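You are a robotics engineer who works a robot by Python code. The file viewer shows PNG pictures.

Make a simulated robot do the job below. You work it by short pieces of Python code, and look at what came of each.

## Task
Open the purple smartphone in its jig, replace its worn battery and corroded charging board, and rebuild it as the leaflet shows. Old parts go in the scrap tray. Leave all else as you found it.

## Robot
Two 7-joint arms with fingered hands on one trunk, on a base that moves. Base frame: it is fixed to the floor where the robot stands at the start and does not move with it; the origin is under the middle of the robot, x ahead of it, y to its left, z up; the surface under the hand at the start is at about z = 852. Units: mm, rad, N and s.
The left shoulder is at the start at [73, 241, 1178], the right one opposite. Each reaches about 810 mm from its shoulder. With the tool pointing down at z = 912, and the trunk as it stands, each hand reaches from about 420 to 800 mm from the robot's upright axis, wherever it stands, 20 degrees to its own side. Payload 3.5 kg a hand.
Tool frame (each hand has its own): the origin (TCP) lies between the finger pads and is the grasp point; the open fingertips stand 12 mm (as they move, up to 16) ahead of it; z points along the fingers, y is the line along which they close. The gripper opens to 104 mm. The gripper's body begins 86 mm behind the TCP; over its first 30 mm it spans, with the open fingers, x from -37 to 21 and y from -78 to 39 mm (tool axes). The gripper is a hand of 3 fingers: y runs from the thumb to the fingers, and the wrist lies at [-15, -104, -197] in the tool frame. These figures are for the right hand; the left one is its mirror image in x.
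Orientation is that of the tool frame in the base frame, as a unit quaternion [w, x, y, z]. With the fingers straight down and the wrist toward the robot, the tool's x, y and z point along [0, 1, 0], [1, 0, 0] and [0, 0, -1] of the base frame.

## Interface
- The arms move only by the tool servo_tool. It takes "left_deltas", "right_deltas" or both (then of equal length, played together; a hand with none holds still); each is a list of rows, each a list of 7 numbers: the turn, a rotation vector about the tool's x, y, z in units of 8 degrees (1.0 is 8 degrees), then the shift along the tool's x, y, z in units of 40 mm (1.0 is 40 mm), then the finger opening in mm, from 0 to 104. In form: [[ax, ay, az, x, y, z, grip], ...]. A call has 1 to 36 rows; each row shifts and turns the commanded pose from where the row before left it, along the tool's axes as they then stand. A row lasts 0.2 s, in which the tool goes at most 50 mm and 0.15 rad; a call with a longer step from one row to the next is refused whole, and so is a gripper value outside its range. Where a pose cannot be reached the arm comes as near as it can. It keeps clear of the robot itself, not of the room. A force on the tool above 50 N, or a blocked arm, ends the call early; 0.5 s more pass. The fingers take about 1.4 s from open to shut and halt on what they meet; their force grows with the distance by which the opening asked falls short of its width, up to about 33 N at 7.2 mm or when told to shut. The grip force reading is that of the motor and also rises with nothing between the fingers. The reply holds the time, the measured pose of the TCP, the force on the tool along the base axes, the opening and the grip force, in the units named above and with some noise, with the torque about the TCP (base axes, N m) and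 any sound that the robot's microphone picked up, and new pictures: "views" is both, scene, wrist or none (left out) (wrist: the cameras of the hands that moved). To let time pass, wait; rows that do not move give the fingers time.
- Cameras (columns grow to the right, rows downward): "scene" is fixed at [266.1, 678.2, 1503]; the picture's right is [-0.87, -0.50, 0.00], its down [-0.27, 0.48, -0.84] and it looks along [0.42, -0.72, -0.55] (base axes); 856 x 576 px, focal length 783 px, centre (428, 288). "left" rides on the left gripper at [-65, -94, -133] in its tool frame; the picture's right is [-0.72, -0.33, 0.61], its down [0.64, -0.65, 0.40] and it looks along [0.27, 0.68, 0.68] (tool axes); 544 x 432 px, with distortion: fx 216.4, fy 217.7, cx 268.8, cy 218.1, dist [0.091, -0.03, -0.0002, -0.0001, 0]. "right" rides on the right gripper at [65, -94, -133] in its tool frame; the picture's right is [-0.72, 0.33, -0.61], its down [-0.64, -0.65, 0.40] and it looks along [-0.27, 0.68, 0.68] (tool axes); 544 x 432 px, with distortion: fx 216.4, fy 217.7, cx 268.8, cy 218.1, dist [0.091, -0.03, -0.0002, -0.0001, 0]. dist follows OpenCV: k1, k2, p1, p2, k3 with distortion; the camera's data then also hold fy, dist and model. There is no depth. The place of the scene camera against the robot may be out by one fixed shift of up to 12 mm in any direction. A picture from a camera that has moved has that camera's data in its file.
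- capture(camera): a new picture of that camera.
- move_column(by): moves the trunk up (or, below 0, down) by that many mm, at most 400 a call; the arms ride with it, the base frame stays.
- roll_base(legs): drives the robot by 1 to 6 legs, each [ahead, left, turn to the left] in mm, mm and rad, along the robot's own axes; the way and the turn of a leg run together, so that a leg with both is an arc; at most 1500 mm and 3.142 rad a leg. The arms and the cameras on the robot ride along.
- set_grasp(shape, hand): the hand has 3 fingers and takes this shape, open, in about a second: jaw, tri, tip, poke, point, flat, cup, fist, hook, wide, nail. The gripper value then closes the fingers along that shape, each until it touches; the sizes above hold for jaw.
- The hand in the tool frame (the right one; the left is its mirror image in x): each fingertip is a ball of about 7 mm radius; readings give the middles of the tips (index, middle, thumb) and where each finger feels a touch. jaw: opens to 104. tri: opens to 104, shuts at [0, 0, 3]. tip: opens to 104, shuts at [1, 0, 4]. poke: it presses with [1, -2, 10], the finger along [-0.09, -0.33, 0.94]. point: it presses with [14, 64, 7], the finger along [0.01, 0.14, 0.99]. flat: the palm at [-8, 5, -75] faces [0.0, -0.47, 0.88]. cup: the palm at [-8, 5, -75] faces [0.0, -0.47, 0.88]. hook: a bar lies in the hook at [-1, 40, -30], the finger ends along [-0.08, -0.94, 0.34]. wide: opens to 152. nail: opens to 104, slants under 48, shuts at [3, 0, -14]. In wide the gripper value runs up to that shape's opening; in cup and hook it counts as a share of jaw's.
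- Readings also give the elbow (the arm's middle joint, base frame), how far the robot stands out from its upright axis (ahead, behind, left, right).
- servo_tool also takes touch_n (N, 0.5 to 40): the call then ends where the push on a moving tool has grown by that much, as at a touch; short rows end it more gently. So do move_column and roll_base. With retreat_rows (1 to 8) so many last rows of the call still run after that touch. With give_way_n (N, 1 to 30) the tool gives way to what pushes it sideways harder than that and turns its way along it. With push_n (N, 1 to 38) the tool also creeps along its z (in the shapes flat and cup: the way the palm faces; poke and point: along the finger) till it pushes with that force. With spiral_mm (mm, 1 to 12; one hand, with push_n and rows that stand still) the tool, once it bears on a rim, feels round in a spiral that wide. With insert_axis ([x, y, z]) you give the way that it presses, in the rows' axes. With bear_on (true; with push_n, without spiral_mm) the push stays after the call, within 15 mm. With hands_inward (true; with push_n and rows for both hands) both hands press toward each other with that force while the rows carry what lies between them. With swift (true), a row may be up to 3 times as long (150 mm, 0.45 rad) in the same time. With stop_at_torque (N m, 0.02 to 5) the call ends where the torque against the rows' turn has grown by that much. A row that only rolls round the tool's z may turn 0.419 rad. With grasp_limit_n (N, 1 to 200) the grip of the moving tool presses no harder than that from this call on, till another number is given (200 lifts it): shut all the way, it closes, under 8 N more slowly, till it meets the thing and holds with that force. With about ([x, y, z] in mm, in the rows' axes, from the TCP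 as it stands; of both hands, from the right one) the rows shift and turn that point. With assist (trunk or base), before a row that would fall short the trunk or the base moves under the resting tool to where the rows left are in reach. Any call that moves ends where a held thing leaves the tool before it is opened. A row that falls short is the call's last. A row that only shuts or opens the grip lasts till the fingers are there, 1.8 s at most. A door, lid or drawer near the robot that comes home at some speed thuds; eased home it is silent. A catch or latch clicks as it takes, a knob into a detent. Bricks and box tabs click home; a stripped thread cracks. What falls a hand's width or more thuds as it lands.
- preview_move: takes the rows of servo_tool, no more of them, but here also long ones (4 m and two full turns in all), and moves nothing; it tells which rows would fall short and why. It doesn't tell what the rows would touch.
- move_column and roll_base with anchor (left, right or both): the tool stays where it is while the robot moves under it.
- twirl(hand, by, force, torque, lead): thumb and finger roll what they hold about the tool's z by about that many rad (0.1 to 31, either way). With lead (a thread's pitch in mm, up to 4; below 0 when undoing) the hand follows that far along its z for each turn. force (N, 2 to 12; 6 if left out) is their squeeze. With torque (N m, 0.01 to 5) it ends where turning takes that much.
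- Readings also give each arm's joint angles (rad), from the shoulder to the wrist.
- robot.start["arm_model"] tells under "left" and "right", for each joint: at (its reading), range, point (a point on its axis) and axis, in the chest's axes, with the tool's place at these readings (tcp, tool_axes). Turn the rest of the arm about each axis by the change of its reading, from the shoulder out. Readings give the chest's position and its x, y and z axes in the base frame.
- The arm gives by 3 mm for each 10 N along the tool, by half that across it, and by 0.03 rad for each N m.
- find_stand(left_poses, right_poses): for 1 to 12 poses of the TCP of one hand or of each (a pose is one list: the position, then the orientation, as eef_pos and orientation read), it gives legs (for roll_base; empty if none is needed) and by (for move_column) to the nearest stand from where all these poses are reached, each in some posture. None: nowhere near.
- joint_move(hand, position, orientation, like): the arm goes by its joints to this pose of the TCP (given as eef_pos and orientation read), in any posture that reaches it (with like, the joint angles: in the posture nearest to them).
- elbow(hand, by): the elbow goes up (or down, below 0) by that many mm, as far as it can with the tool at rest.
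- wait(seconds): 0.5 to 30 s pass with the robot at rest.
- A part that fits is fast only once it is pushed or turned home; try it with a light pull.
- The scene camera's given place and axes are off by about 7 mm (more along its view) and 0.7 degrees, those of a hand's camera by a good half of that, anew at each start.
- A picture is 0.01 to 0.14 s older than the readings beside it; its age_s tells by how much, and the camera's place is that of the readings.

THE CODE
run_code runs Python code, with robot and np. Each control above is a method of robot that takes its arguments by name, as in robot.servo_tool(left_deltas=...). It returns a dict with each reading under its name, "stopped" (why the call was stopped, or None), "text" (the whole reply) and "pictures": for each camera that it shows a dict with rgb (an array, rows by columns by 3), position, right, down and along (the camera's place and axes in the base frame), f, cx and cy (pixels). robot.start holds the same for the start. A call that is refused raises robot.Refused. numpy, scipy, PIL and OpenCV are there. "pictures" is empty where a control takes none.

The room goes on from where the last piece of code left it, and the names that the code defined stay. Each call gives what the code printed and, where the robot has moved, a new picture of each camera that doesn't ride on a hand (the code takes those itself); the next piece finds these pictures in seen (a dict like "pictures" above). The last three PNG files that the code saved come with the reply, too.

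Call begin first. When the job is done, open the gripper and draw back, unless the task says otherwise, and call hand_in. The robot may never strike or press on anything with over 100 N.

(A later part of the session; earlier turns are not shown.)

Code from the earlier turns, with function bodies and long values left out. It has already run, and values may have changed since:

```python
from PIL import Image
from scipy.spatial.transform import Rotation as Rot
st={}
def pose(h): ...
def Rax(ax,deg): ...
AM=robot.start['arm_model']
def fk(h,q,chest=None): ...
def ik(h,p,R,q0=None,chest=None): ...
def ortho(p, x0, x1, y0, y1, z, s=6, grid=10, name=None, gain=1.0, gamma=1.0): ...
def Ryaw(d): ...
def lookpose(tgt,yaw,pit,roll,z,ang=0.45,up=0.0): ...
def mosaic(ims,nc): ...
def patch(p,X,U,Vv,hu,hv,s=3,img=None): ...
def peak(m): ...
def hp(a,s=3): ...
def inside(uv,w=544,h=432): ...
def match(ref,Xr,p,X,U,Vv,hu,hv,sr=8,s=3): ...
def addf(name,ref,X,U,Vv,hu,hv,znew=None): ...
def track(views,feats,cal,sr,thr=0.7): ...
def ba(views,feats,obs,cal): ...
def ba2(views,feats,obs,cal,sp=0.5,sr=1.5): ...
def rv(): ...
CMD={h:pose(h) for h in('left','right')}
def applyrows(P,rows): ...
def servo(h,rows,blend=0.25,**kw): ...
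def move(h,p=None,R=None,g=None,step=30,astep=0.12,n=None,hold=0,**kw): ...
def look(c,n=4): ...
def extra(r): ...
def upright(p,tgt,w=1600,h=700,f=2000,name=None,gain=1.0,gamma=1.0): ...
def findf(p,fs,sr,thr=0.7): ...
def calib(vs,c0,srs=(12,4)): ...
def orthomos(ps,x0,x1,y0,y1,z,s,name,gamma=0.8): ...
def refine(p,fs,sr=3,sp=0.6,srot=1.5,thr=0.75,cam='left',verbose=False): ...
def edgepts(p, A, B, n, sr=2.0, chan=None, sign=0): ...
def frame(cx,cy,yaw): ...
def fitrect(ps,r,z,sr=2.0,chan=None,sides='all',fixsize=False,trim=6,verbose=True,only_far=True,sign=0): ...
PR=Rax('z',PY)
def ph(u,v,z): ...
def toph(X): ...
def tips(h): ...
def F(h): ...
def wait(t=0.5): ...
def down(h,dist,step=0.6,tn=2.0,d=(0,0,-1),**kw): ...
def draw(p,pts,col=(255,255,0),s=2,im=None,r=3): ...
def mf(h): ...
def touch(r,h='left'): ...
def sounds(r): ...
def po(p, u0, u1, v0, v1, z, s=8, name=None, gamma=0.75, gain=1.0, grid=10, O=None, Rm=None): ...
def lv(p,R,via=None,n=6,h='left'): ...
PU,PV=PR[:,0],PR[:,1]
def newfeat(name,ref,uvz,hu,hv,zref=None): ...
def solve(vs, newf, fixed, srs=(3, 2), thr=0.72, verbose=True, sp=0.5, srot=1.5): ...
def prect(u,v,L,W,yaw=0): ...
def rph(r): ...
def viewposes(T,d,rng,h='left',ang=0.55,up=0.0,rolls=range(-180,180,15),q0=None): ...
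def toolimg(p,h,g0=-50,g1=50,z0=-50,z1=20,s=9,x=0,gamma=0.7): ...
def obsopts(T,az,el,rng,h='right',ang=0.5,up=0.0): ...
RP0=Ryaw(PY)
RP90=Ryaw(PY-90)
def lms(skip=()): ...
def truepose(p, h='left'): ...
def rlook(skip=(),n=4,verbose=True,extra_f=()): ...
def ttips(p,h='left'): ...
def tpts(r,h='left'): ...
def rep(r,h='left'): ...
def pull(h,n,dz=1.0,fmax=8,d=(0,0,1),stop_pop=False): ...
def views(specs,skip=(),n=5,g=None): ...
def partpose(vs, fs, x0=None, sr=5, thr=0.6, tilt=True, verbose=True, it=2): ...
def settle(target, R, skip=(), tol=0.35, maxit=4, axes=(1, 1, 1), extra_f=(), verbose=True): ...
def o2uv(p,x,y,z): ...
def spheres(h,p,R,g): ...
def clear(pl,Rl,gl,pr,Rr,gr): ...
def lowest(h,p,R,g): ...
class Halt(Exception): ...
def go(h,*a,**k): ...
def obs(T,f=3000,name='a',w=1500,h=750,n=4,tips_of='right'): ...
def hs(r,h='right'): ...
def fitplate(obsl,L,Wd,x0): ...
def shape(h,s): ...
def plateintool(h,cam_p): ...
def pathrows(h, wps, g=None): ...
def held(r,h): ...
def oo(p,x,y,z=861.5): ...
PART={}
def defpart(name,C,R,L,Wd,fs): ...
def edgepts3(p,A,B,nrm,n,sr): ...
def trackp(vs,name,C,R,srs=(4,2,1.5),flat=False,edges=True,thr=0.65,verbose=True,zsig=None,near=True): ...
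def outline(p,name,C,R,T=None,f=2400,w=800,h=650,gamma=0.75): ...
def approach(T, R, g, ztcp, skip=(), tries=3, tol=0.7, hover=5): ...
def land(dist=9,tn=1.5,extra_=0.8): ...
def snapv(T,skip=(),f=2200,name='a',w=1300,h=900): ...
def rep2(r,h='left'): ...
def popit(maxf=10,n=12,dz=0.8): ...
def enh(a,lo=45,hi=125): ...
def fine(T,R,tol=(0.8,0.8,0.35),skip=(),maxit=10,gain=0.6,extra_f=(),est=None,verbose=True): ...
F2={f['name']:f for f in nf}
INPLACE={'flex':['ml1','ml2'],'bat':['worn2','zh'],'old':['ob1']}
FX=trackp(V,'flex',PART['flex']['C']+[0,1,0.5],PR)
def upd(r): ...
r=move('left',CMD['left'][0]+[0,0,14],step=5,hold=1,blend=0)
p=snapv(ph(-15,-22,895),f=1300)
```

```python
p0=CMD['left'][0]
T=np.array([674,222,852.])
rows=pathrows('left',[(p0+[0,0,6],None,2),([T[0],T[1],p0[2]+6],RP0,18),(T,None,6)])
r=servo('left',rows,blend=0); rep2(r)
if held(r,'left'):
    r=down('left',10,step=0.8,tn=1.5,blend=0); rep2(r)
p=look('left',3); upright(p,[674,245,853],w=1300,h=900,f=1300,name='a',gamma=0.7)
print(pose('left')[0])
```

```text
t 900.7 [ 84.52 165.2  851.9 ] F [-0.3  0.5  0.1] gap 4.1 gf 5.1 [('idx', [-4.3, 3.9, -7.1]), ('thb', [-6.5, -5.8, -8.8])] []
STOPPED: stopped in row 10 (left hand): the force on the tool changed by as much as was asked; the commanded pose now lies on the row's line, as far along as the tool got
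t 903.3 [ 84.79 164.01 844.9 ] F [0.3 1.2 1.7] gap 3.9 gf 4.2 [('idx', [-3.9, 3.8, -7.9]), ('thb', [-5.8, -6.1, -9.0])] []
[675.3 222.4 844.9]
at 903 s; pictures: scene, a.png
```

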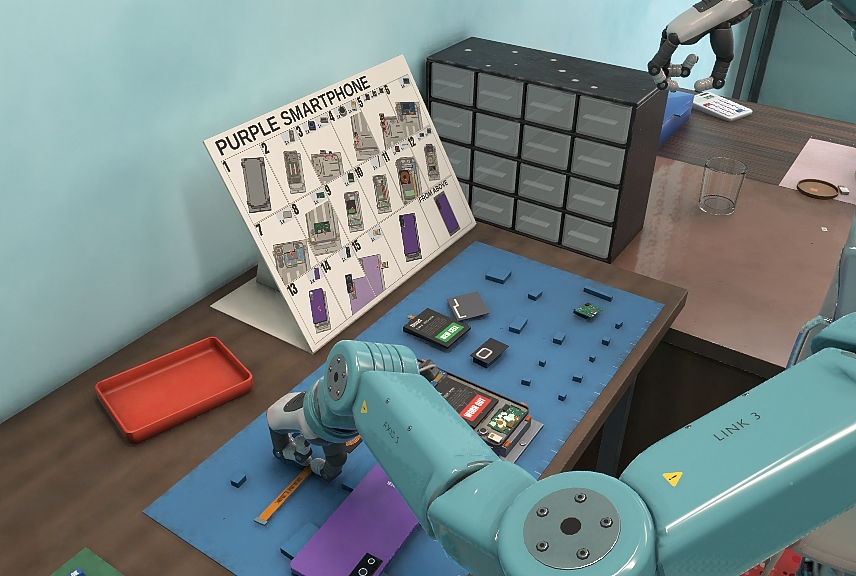

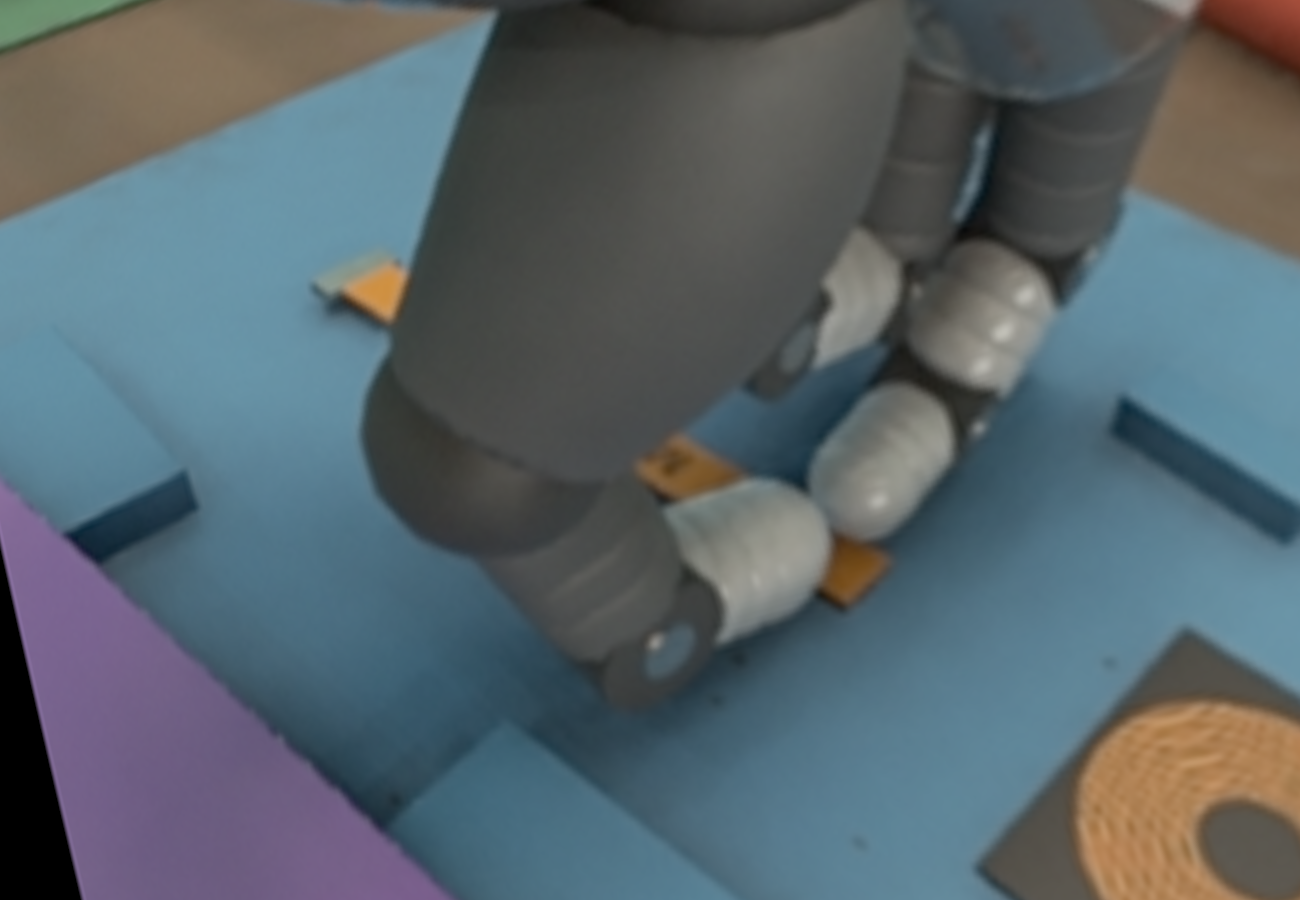

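```python
FLEXREL=pose('left')
r=move('left',g=11,hold=3,blend=0); rep2(r)
r=go('left',CMD['left'][0]+[0,0,8],step=4); r=go('left',CMD['left'][0]+[0,0,35],step=20)
Tf=np.array([676,258,853.5]); VV=[]
for yaw in (0,40):
    p_,R_=lookpose(Tf,yaw,0,0,890,0.45); print(p_,ik('left',p_,R_)[1])
    if ik('left',p_,R_)[1]<2: VV.append(lv(p_,R_,n=4))
FXM=trackp(VV,'flex',Tf,Rax('z',90)@PR)
Image.fromarray(outline(VV[0],'flex',*FXM,w=1300,h=800,f=1800)).save('a.png')
# tray views
Tt=np.array([900,187,860.])
for yaw,pit in ((0,25),(25,25),(-25,25)):
    p_,R_=lookpose(Tt,yaw,pit,0,960,0.45); print(p_,ik('left',p_,R_)[1])
```

```text
t 904.8 [ 84.9  163.92 844.8 ] F [ 0.1 -0.1  0.2] gap 11.4 gf 0.0 [] []
[679.4  336.46 890.  ] 0.0052994410406106566
[628.17 320.29 890.  ] 0.009368622189934245
flex C [679.83 257.27 848.53] rel seat [ 99.9  221.02 -32.17] rot [-5.52 -4.42 91.53] nf 6 [0.96 0.88 0.88 0.96 0.89 0.91] ne 54 med 0.32
[800.37 273.11 960.  ] 0.013474263205365813
[773.31 222.94 960.  ] 0.0033673128899088505
[846.09 307.15 960.  ] 10.74868104889658
at 911 s; pictures: scene, a.png
```

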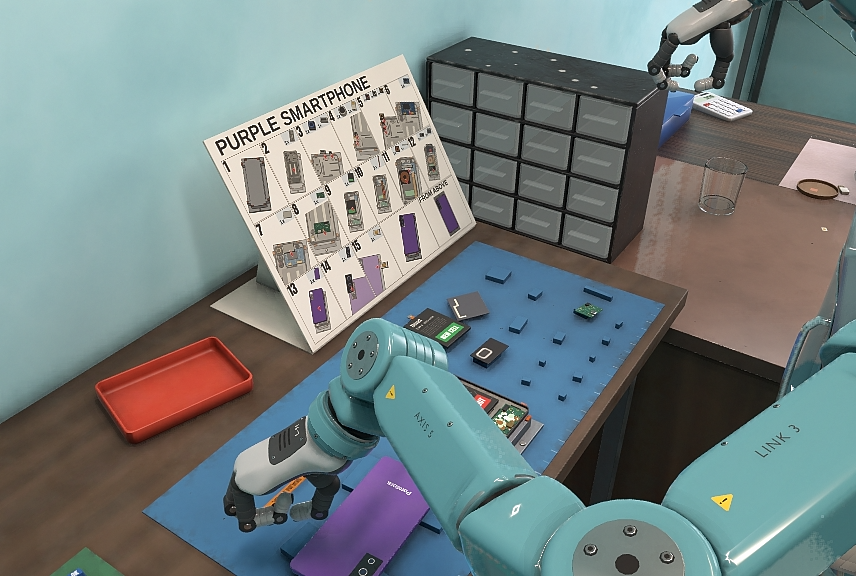

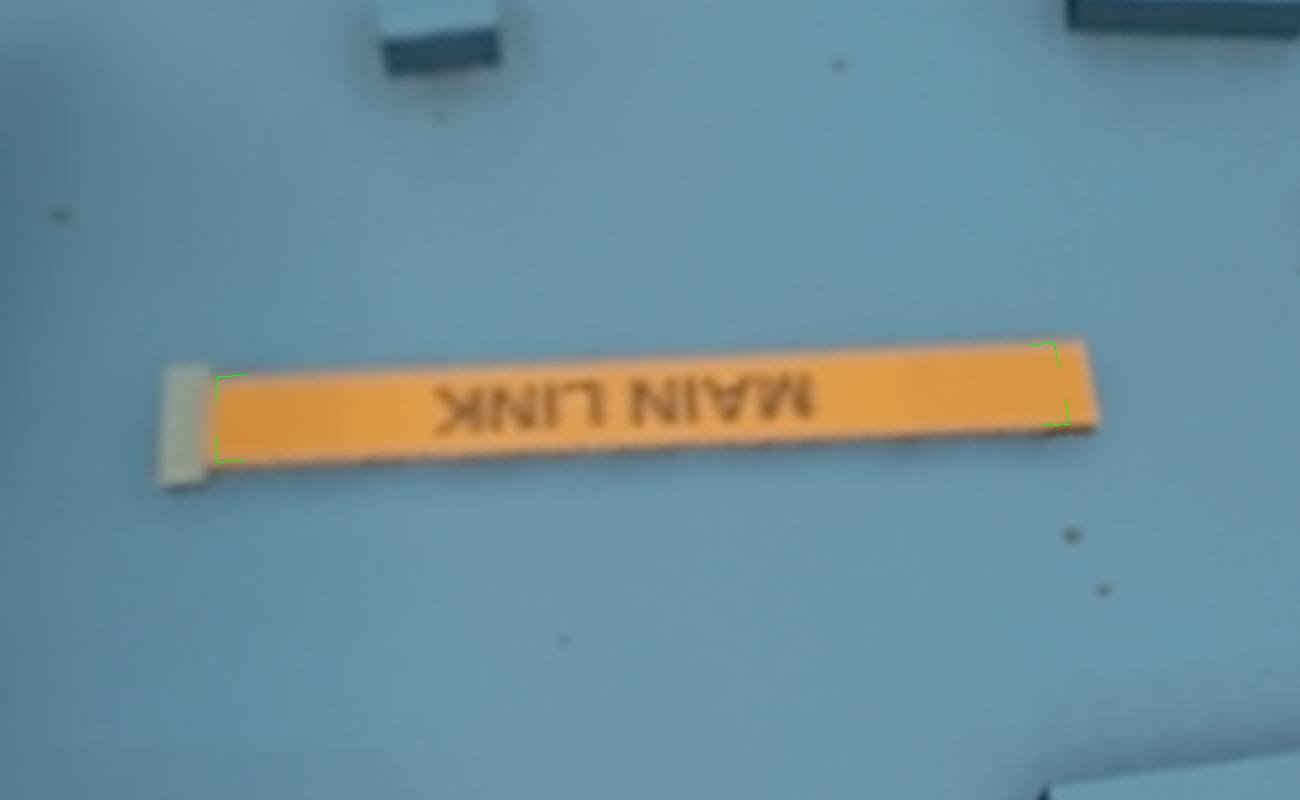

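```python
FXM=trackp(VV,'flex',Tf+[0,0,0.5],Rax('z',91)@PR,flat=True)
go('left',CMD['left'][0]+[0,0,50],step=20)
VT=[]
for yaw,pit in ((0,25),(25,25)):
    p_,R_=lookpose(Tt,yaw,pit,0,960,0.45); VT.append(lv(p_,R_,n=3))
Image.fromarray(mosaic([ortho(v,790,1010,70,310,872,s=3,grid=20) for v in VT],2)).save('a.png')
upright(VT[0],Tt,w=1000,h=800,f=900,name='b');
```

```text
flex C [677.18 257.04 854.  ] rel seat [ 97.28 220.63 -26.7 ] rot [-0.    0.   89.26] nf 6 [0.96 0.9  0.9  0.96 0.85 0.94] ne 57 med 0.66
at 917 s; pictures: scene, a.png, b.png
```

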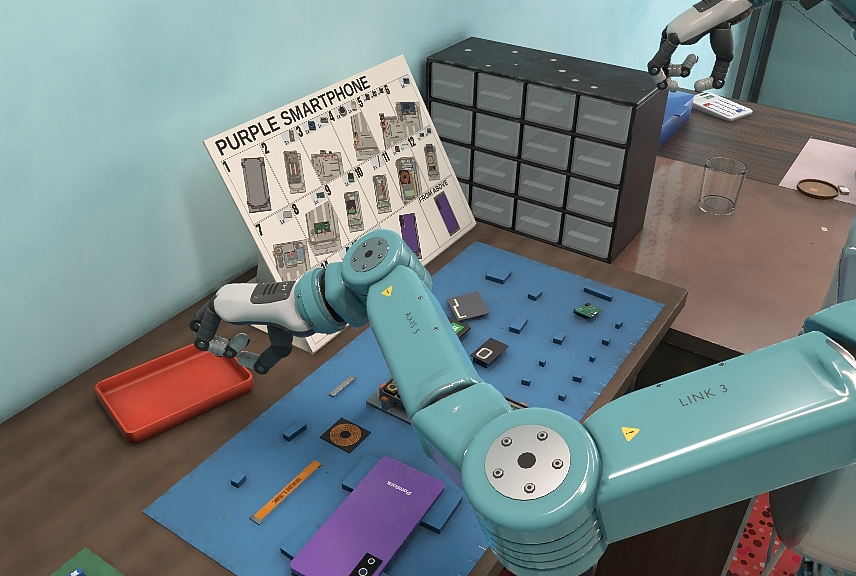

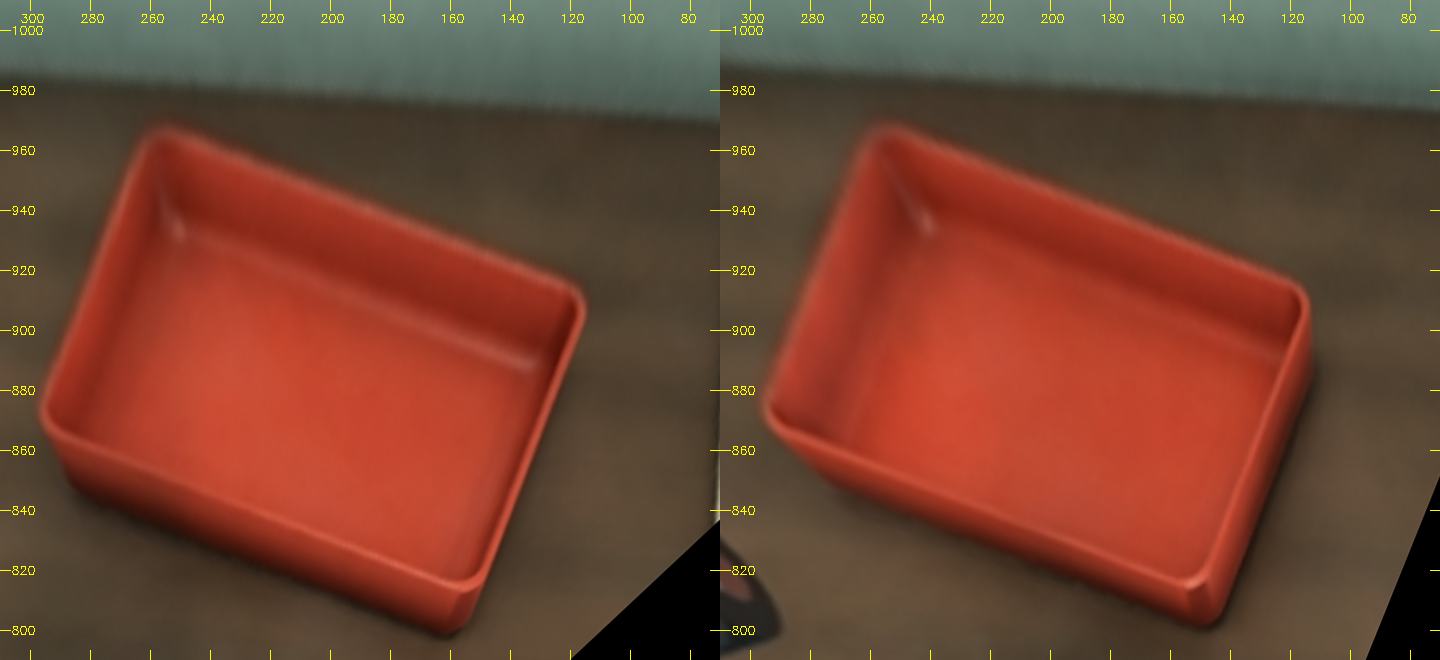

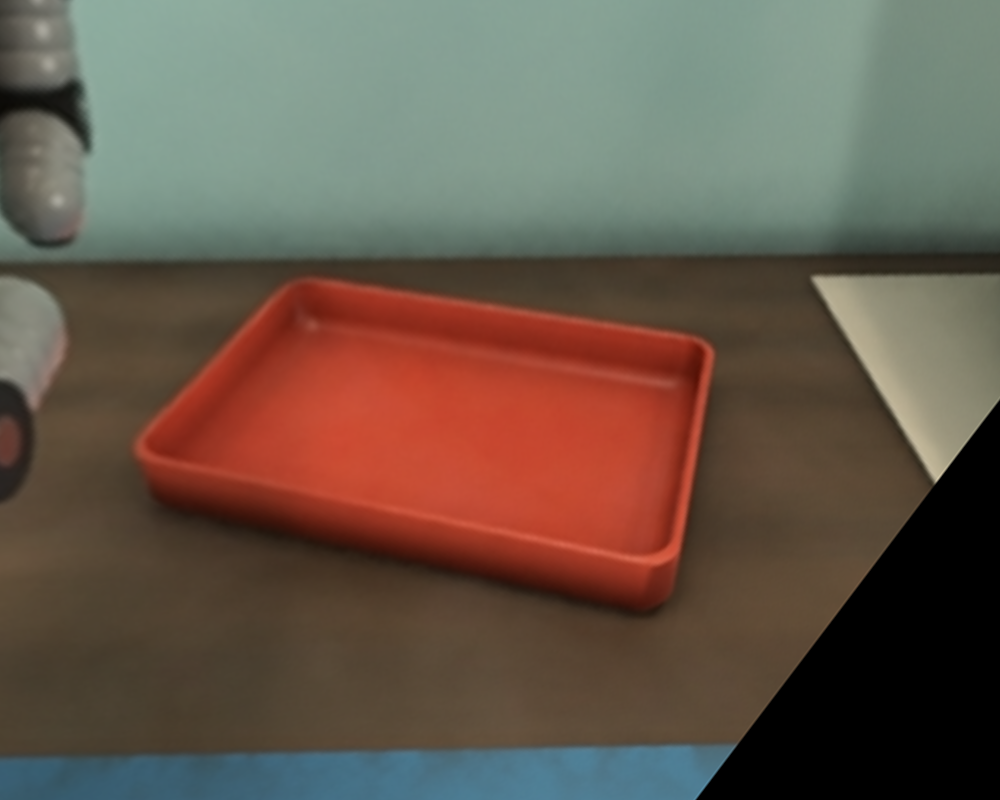

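```python
TR=np.array([891,205.]); TA=68.5
def Rl(yaw,lean):  # lean: fingers tilted toward +x (base)
    return Rax('y',-lean)@Ryaw(yaw)
for yaw in (68.5,-21.5,-111.5):
    for lean in (0,10,20,30):
        print(yaw,lean,[round(ik('left',np.array([TR[0]+dx,TR[1]+dy,850.]),Rl(yaw,lean))[1],1) for dx,dy in((0,0),(-12,-30),(12,30),(-25,-25))])
for yaw in (86.3,-93.7,-3.7):
    q,e=ik('left',ph(-8,0,872),Ryaw(yaw)); print(yaw,q,e)
def quat(R): 
    q=Rot.from_matrix(R).as_quat(); return [q[3],q[0],q[1],q[2]]
for yaw in (68.5,-21.5,-111.5):
    r=robot.find_stand(left_poses=[[TR[0],TR[1],850.]+quat(Ryaw(yaw))]); print(yaw,r['text'][:200])
print(np.array(AM['left']['range']).T)
```

```text
68.5 0 [89.0, 80.2, 99.0, 69.2]
68.5 10 [65.4, 56.5, 75.6, 45.4]
68.5 20 [44.7, 35.7, 55.1, 24.4]
68.5 30 [28.0, 19.0, 38.5, 7.5]
-21.5 0 [67.6, 53.5, 82.6, 43.3]
-21.5 10 [45.6, 31.0, 61.2, 20.7]
-21.5 20 [27.9, 12.8, 44.0, 2.3]
-21.5 30 [15.9, 0.7, 32.4, 0.1]
-111.5 0 [181.2, 167.4, 195.7, 157.9]
-111.5 10 [153.7, 139.7, 168.4, 130.1]
-111.5 20 [127.2, 113.0, 142.3, 103.4]
-111.5 30 [102.4, 87.8, 117.9, 78.1]
86.3 [ 1.68  0.33 -1.88  1.63  1.31 -1.86  2.82] 0.0158029245382748
-93.7 [ 0.96  0.68 -0.79  1.59  1.54 -1.44 -0.99] 0.02169431094454773
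-3.7 [ 1.12  0.83 -1.27  2.14  0.56 -1.39  1.2 ] 0.0028528199112010768
68.5 legs: [[75.0, 0.0, 0.0], [0.0, 0.0, -0.524]]
by: -100.0
-21.5 legs: [[225.0, 75.0, 0.0]]
by: 0.0
-111.5 legs: [[225.0, 150.0, 0.0], [0.0, 0.0, -0.524]]
by: 0.0
[[-1.15 -0.4  -2.57  0.03 -2.86 -2.01 -3.  ]
 [ 2.97  2.57  2.57  2.51  2.86  2.01  3.  ]]
at 917 s; pictures: scene
```

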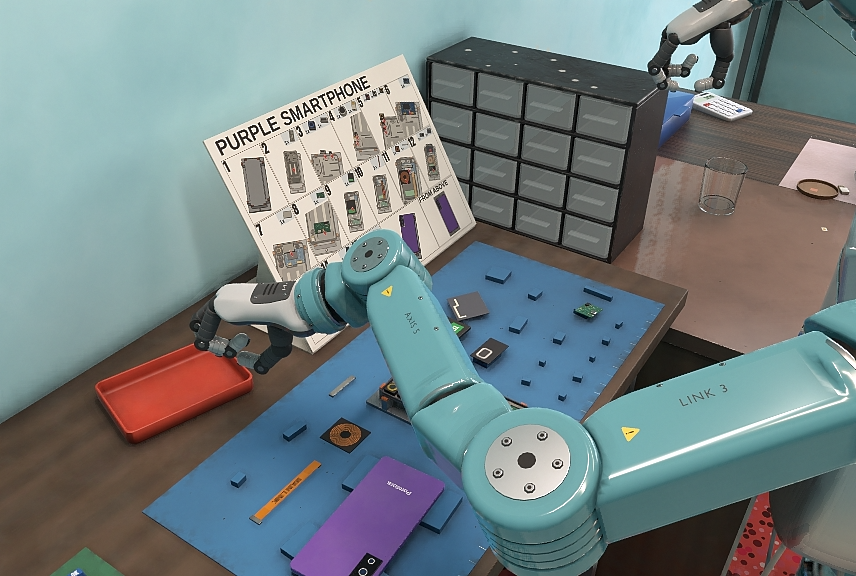

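```python
go('left',[700,150,1000],Ryaw(0),step=25)
def chestinfo(): print(st['chest position'],np.round(st['chest axes'],3).tolist(),st['trunk travel left (down, up)'] if 'trunk travel left (down, up)' in st else '')
chestinfo()
r=upd(robot.move_column(by=-100,anchor='both')); print(r['stopped']); chestinfo(); print(pose('left')[0],pose('right')[0],st['stands out'],st['left_elbow'],st['right_elbow'])
CMD['left']=pose('left');CMD['right']=pose('right')
for yaw in (68.5,30,-21.5):
    for lean in (0,10,20,30):
        print(yaw,lean,[round(ik('left',np.array([TR[0]+dx,TR[1]+dy,850.]),Rl(yaw,lean))[1],1) for dx,dy in((0,0),(-12,-30),(12,30),(-25,-25))])
```

```text
[143.1, -106.3, 1180.6] [[0.989, 0.002, -0.148], [-0.002, 1.0, 0.0], [0.148, 0.0, 0.989]] [-276.0, 479.0]
None
[178.1, -105.0, 1083.8] [[0.969, 0.002, -0.246], [-0.002, 1.0, 0.0], [0.246, 0.0, 0.969]] [-176.0, 579.0]
[ 698.9  150.9 1003.2] [ 475.2 -379.5 1130.9] [665.0, 240.0, 521.0, 586.0] [421.3, 337.6, 1064.1] [329.9, -616.6, 1119.7]
68.5 0 [48.8, 40.4, 58.5, 29.5]
68.5 10 [22.6, 14.1, 32.4, 3.1]
68.5 20 [0.1, 0.0, 8.2, 0.0]
68.5 30 [0.0, 0.0, 0.0, 0.0]
30 0 [12.2, 1.5, 24.2, 0.0]
30 10 [0.0, 0.0, 0.1, 0.0]
30 20 [0.0, 0.0, 0.0, 0.0]
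30 30 [0.0, 0.0, 0.0, 0.0]
-21.5 0 [26.8, 12.6, 41.9, 2.6]
-21.5 10 [1.3, 0.0, 17.0, 0.0]
-21.5 20 [0.0, 0.0, 0.1, 0.0]
-21.5 30 [0.0, 0.0, 0.0, 0.0]
at 921 s; pictures: scene
```

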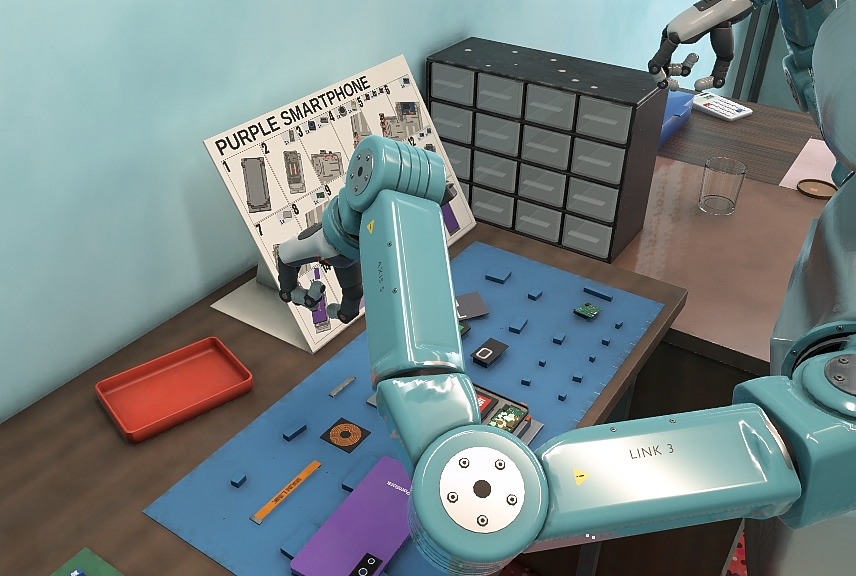

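```python
r=upd(robot.move_column(by=-70,anchor='both')); print(r['stopped']); chestinfo(); print(pose('left')[0],pose('right')[0],st['stands out'],st['left_elbow'],st['right_elbow'])
CMD['left']=pose('left');CMD['right']=pose('right')
for yaw in (68.5,55,45):
    for lean in (0,5,10):
        print(yaw,lean,[round(ik('left',np.array([TR[0]+dx,TR[1]+dy,850.]),Rl(yaw,lean))[1],1) for dx,dy in((0,0),(-7,-18),(12,30))])
for yaw in (86.3,-93.7,-3.7):
  for u in (-8,-75):
    q,e=ik('left',ph(u,0,872),Ryaw(yaw)); print(yaw,u,q,round(e,1),fk('left',q)[2][3])
```

```text
None
[209.7, -105.5, 1010.4] [[0.943, 0.001, -0.333], [-0.002, 1.0, 0.0], [0.333, 0.0, 0.943]] [-106.0, 649.0]
[ 699.1  151.1 1003.2] [ 474.8 -379.6 1130.7] [666.0, 240.0, 517.0, 568.0] [452.7, 334.6, 1022.1] [374.5, -597.4, 1093.0]
68.5 0 [23.8, 18.9, 33.3]
68.5 5 [9.9, 5.0, 19.4]
68.5 10 [0.0, 0.0, 5.8]
55 0 [7.5, 2.3, 17.6]
55 5 [0.0, 0.0, 3.5]
55 10 [0.0, 0.0, 0.0]
45 0 [0.1, 0.0, 8.3]
45 5 [0.0, 0.0, 0.0]
45 10 [0.0, 0.0, 0.0]
86.3 -8 [ 2.6   0.31 -2.11  1.96  1.94 -1.73  2.86] 0.0 [ 465.1   204.17 1179.46]
86.3 -75 [ 2.87  0.22 -2.26  2.21  2.14 -1.48  2.93] 0.2 [ 415.06  178.07 1238.28]
-93.7 -8 [ 1.38  0.77 -0.62  1.95  1.78 -1.68 -0.55] 0.0 [435.99 333.68 908.12]
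-93.7 -75 [ 1.28  0.91 -0.55  2.23  1.86 -1.61 -0.41] 0.0 [401.96 364.1  908.24]
-3.7 -8 [ 1.64  0.84 -0.98  2.44  1.08 -1.85  1.29] 0.1 [444.15 342.97 960.02]
-3.7 -75 [ 2.32  0.93 -1.62  2.51  1.37 -1.52  1.53] 35.3 [ 415.21  359.49 1083.92]
at 923 s; pictures: scene
```

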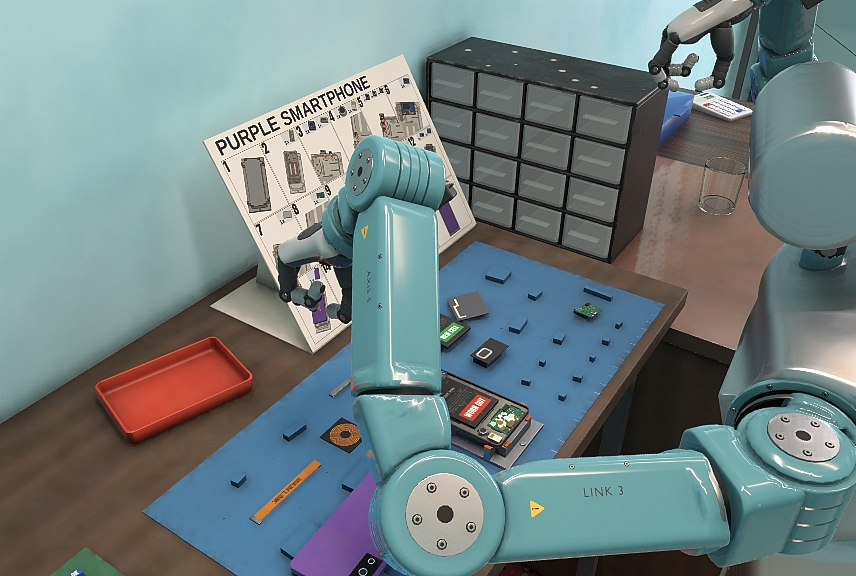

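```python
r=upd(robot.move_column(by=170,anchor='both')); print(r['stopped']); chestinfo(); print(pose('left')[0],pose('right')[0],st['left_elbow'],st['right_elbow'])
CMD['left']=pose('left');CMD['right']=pose('right')
go('left',ph(-8,0,925),RP90,step=25)
for g in (62,58,55,52,50,48,44):
    r=move('left',g=g,hold=2); print(g,r['left_finger_gap'],np.array(r['left_fingertips'])[[0,2]].tolist())
p=rlook(); print(toph(truepose(p)[0]),toph(pose('left')[0]))
```

```text
None
[144.4, -105.5, 1179.8] [[0.989, 0.002, -0.149], [-0.002, 1.0, 0.0], [0.149, 0.0, 0.989]] [-276.0, 479.0]
[ 698.7  149.9 1001. ] [ 476.8 -379.2 1129.5] [384.1, 333.4, 1124.7] [245.8, -640.3, 1193.6]
62 61.5 [[-0.6, 37.7, -4.1], [-0.6, -39.7, -4.3]]
58 60.9 [[0.0, 31.9, -4.3], [-0.3, -33.4, -4.6]]
55 54.9 [[-0.6, 34.2, -9.6], [-0.1, -34.4, -10.4]]
52 53.3 [[-1.5, 29.9, -10.6], [0.1, -29.8, -11.5]]
50 49.4 [[-0.8, 32.0, -13.0], [-0.3, -33.2, -13.0]]
48 48.4 [[-1.8, 30.9, -13.8], [-1.2, -31.7, -13.6]]
44 44.3 [[-1.1, 29.3, -14.4], [-1.3, -30.1, -15.6]]
['ringY', 'motor', '13', 'p13', 'worn2', 'ob1'] d [ 0.16  0.09  0.02 -0.32 -0.66 -1.02] rms 0.05526936281617311
[ -6.19  -0.71 926.32] [ -6.06  -0.79 926.5 ]
at 937 s; pictures: scene
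```

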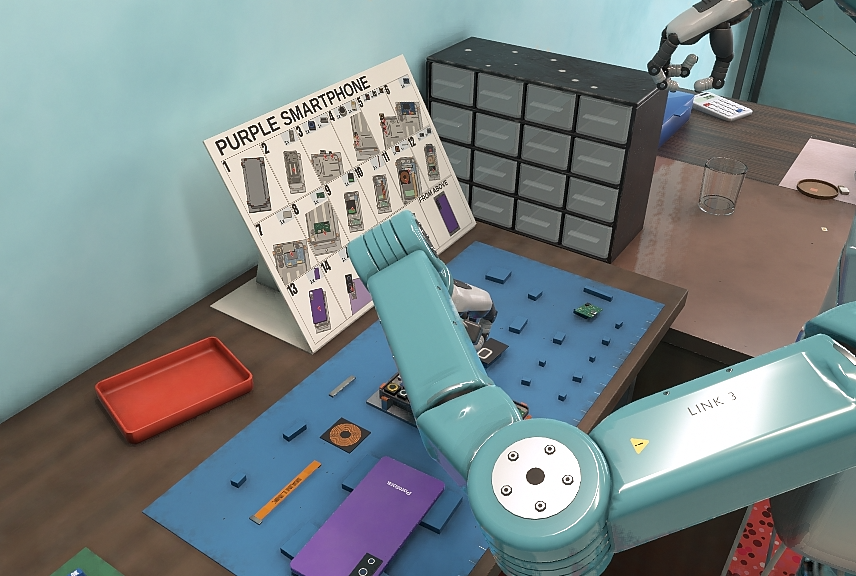

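```python
T=ph(-9,-0.1,871.5)
p=approach(T,RP90,53,871.5,hover=7,tries=3)
r=wait(0.5); print(np.array(r['left_fingertips'])[[0,2]].tolist())
r=down('left',11,step=0.6,tn=1.5,blend=0); rep(r)
r=wait(0.5); rep(r)
p=snapv(ph(-8,0,880),f=1600)
```

```text
hover err [-0.9  -0.38  0.29] [0.13 0.05 0.13] True
  hover err [ 1.79  1.06 -0.65] [ 0.16 -0.04  0.09] True
  hover err [ 0.31 -1.67 -0.87] [ 0.16 -0.   -0.04] True
[[-0.5, 33.5, -10.2], [0.4, -34.9, -11.2]]
STOPPED: stopped in row 7 (left hand): the force on the tool changed by as much as was asked; the commanded pose now lies on the row's line, as far along as the tool got
[ -9.01  -1.68 874.2 ] F [ 0.6 -0.1  1.5] gap 53.1 gf 0.1 [('thb', [-9.0, 28.7, 878.2])] []
[ -8.81  -1.67 874.1 ] F [ 0.   1.2 -0.2] gap 52.8 gf 0.1 [('idx', [-11.4, -35.4, 877.0]), ('thb', [-5.7, 27.8, 877.4])] []
true [ -8.78  -1.57 874.31]
at 944 s; pictures: scene, a.png
```

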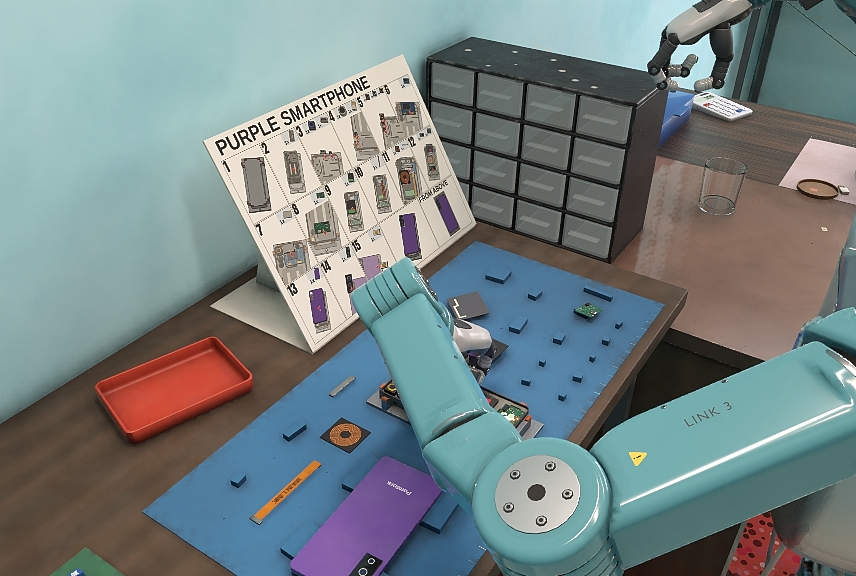

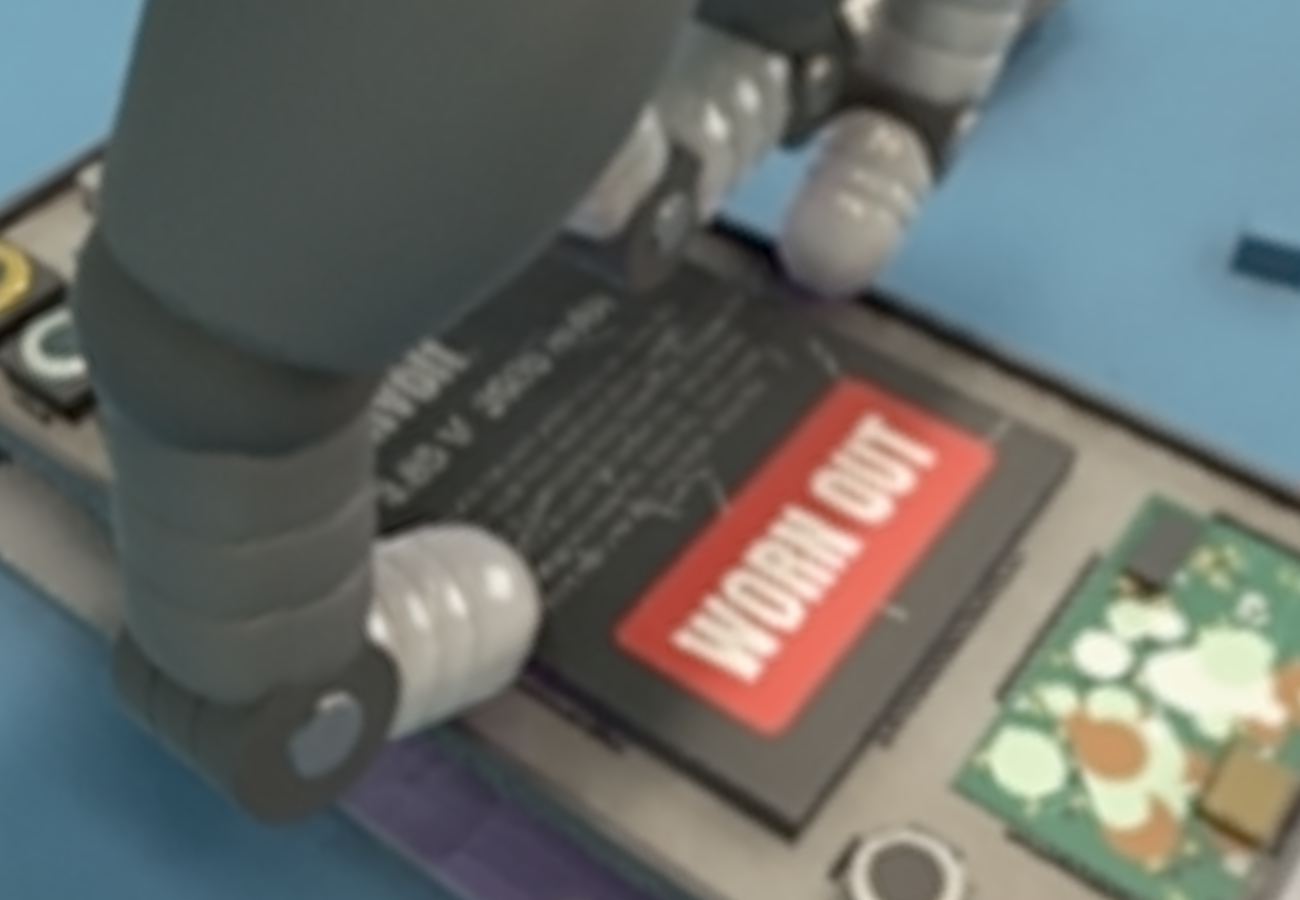

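```python
r=move('left',CMD['left'][0]+PV*1.0+[0,0,0.5],hold=1,blend=0)
r=move('left',g=49.9,hold=4,blend=0); rep(r); print(np.array(r['left_fingertips'])[[0,2]].tolist())
r=down('left',6,step=0.4,tn=1.5,blend=0); rep(r)
r=wait(0.5); rep(r); rep2(r)
p=rlook(); print(toph(truepose(p)[0]))
```

```text
[ -8.77  -0.77 874.1 ] F [-0.1  0.9  0.3] gap 52.6 gf 5.4 [('idx', [-4.4, -27.8, 878.1]), ('thb', [-6.9, 28.3, 876.4])] []
[[-0.7, 30.1, -11.3], [0.9, -33.2, -10.8]]
STOPPED: stopped in row 4 (left hand): the force on the tool changed by as much as was asked; the commanded pose now lies on the row's line, as far along as the tool got
[ -8.66  -0.86 874.1 ] F [-0.6  0.9  1.4] gap 52.7 gf 5.5 [('idx', [-5.2, -28.1, 878.5]), ('thb', [-6.5, 28.2, 876.9])] []
[ -8.66  -0.86 874.1 ] F [-0.3  0.6  0.4] gap 52.7 gf 4.9 [('idx', [-4.7, -28.1, 878.5]), ('thb', [-6.8, 28.3, 876.9])] []
t 947.7 [ -8.66  -0.86 874.1 ] F [-0.3  0.6  0.4] gap 52.7 gf 4.9 [('idx', [4.0, 27.2, -4.3]), ('thb', [1.8, -29.2, -2.9])] []
['ringY', 'motor', 'mic', 'worn2', 'ob1'] d [ 0.17 -0.79  0.37 -0.89 -0.25  0.56] rms 0.07413734217875506
[ -9.33  -1.68 874.06]
at 948 s; pictures: scene
```

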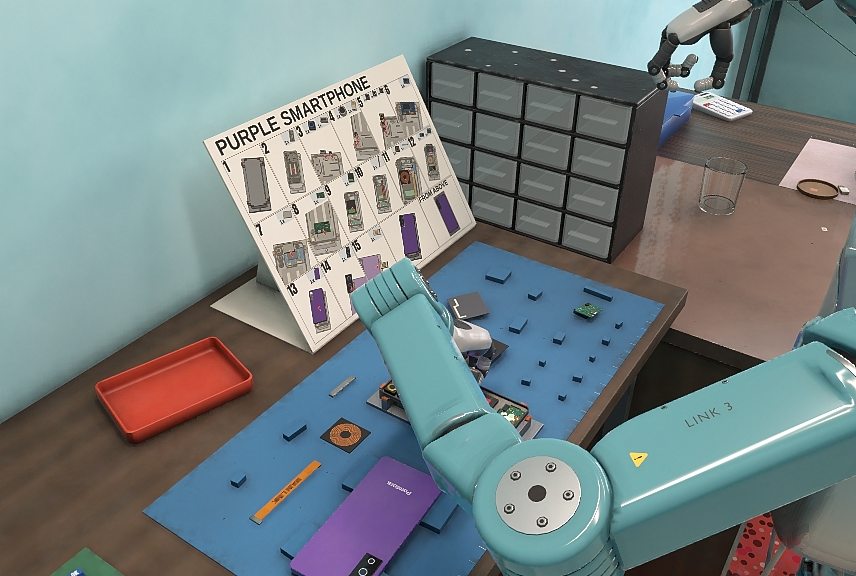

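```python
r=move('left',g=46,hold=4,blend=0,grasp_limit_n=13); rep2(r); rep(r)
r,ok=popit(maxf=9,n=10,dz=0.7); print(ok); rep(r)
p=snapv(ph(-8,0,880),skip=('bat',),f=1600)
```

```text
t 948.8 [ -8.57  -0.75 874.  ] F [-1.   1.5  0.2] gap 52.6 gf 13.0 [('idx', [4.1, 27.0, -3.6]), ('thb', [2.8, -29.0, -3.4])] []
[ -8.57  -0.75 874.  ] F [-1.   1.5  0.2] gap 52.6 gf 13.0 [('idx', [-4.5, -27.8, 877.7]), ('thb', [-5.7, 28.2, 877.3])] []
t 949.5 [ -8.57  -0.75 874.  ] F [-1.8  2.1  0.4] gap 52.6 gf 13.1 [('idx', [3.8, 26.9, -4.2]), ('thb', [3.1, -29.8, -3.3])] []
t 950.2 [ -8.56  -0.85 874.1 ] F [-1.5  2.3 -1.7] gap 52.6 gf 12.5 [('idx', [3.5, 26.7, -4.5]), ('thb', [2.9, -29.1, -2.7])] []
t 950.9 [ -8.56  -0.85 874.1 ] F [-1.8  2.1 -1.5] gap 52.6 gf 13.6 [('idx', [3.7, 27.5, -3.7]), ('thb', [3.7, -29.0, -1.7])] []
t 951.6 [ -8.68  -0.56 874.4 ] F [-0.2  1.1 -4.3] gap 52.9 gf 13.1 [('idx', [4.7, 26.2, -3.8]), ('thb', [2.8, -29.2, -2.1])] []
   >> 952.7 heard: pop
STOPPED: stopped in row 3 (left hand): the held thing left the tool; the commanded pose is now the measured one
t 952.7 [ -8.89   1.13 878.6 ] F [-0.4  4.2 -0.6] gap 45.1 gf 0.1 [] ['heard: pop']
True
[ -8.89   1.13 878.6 ] F [-0.4  4.2 -0.6] gap 45.1 gf 0.1 [] ['heard: pop']
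true [ -8.94   1.35 878.22]
at 953 s; pictures: scene, a.png
```

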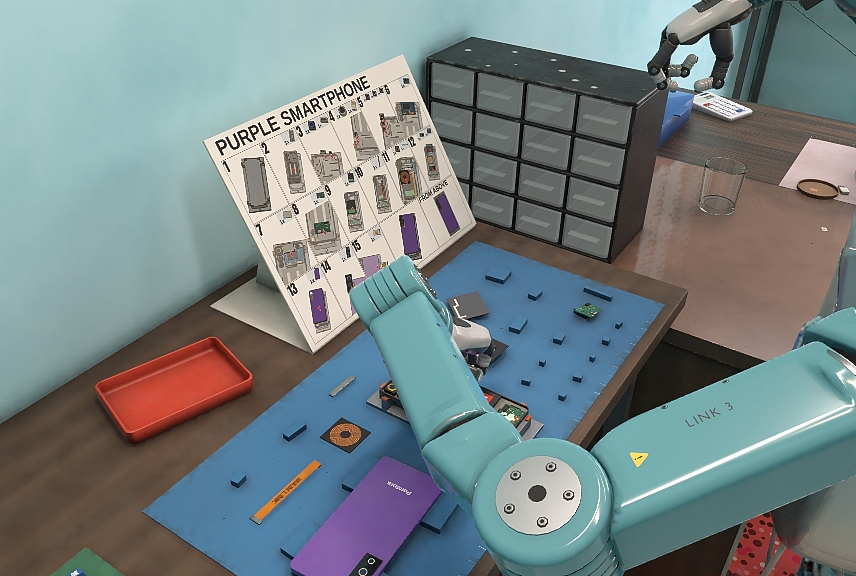

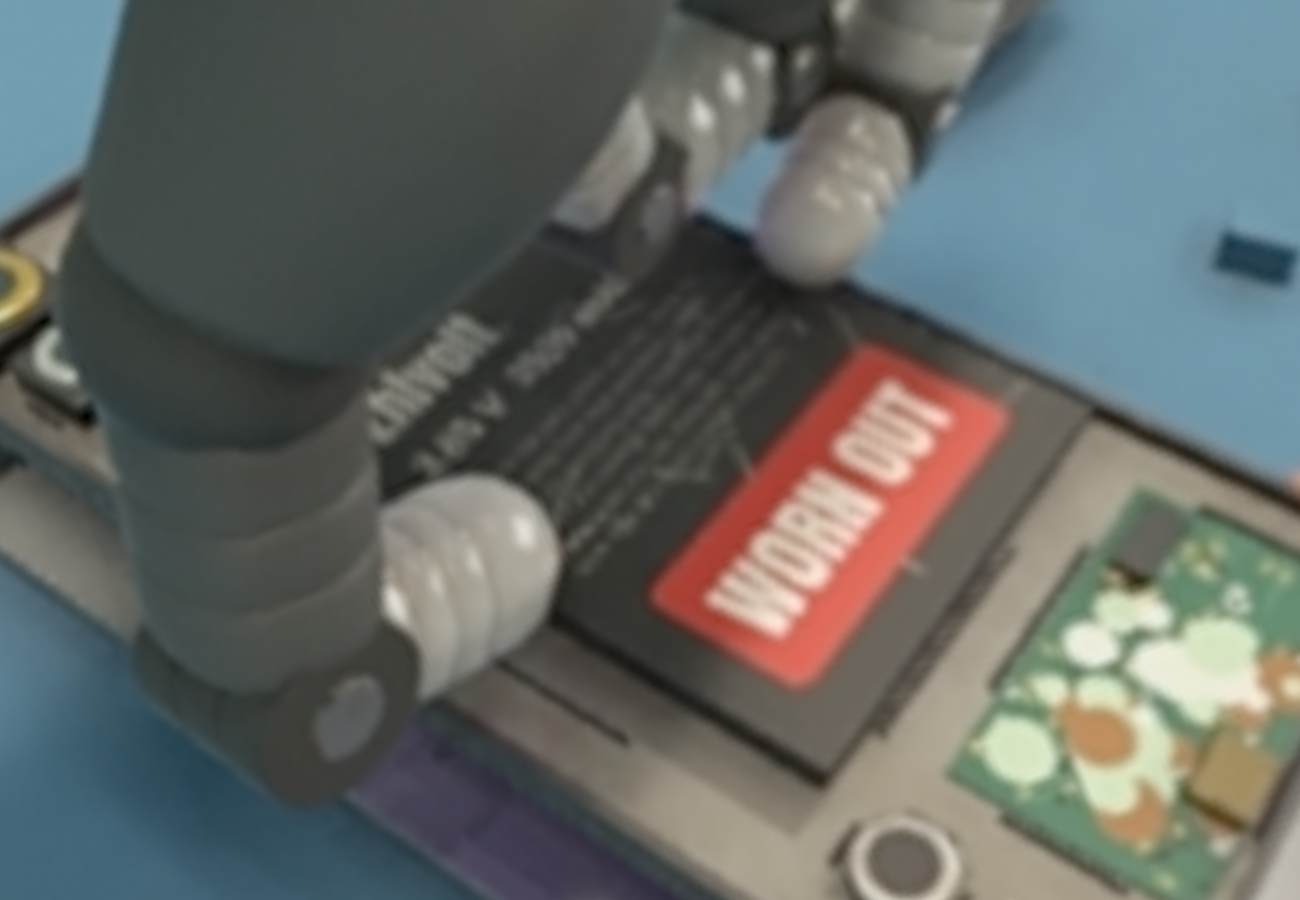

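```python
INPLACE.pop('bat',None)
r=go('left',CMD['left'][0]+[0,0,6],step=3,hold=1); rep2(r)
r=go('left',CMD['left'][0]+[0,0,20],step=8)
Tg=ph(-10,-5,880)
V=views([(Tg,-90,0,0,905,0.45,0),(Tg,-20,0,0,905,0.45,0)])
PART['batO']=dict(PART['bat']); defpart('batO',PART['bat']['C'],PR,73.9,55.1,[F2['zh'],F2['mah'],F2['worn2']])
BO=trackp(V,'batO',PART['bat']['C']-PV*6+[0,0,1],PR)
Image.fromarray(mosaic([po(v,-85,60,-42,42,880.7,s=6) for v in V],2)).save('b.png')
Image.fromarray(mosaic([outline(v,'batO',*BO,f=1300) for v in V],2)).save('a.png')
```

```text
t 953.4 [ -9.53   1.69 884.4 ] F [-0.2 -0.2  0.2] gap 45.6 gf 0.2 [] []
batO C [571.65  60.   881.51] rel seat [ 0.01 -4.94  1.41] rot [-7.09 -0.8   0.13] nf 6 [0.97 0.94 0.96 0.95 0.82 0.96] ne 92 med 0.79
at 960 s; pictures: scene, b.png, a.png
```

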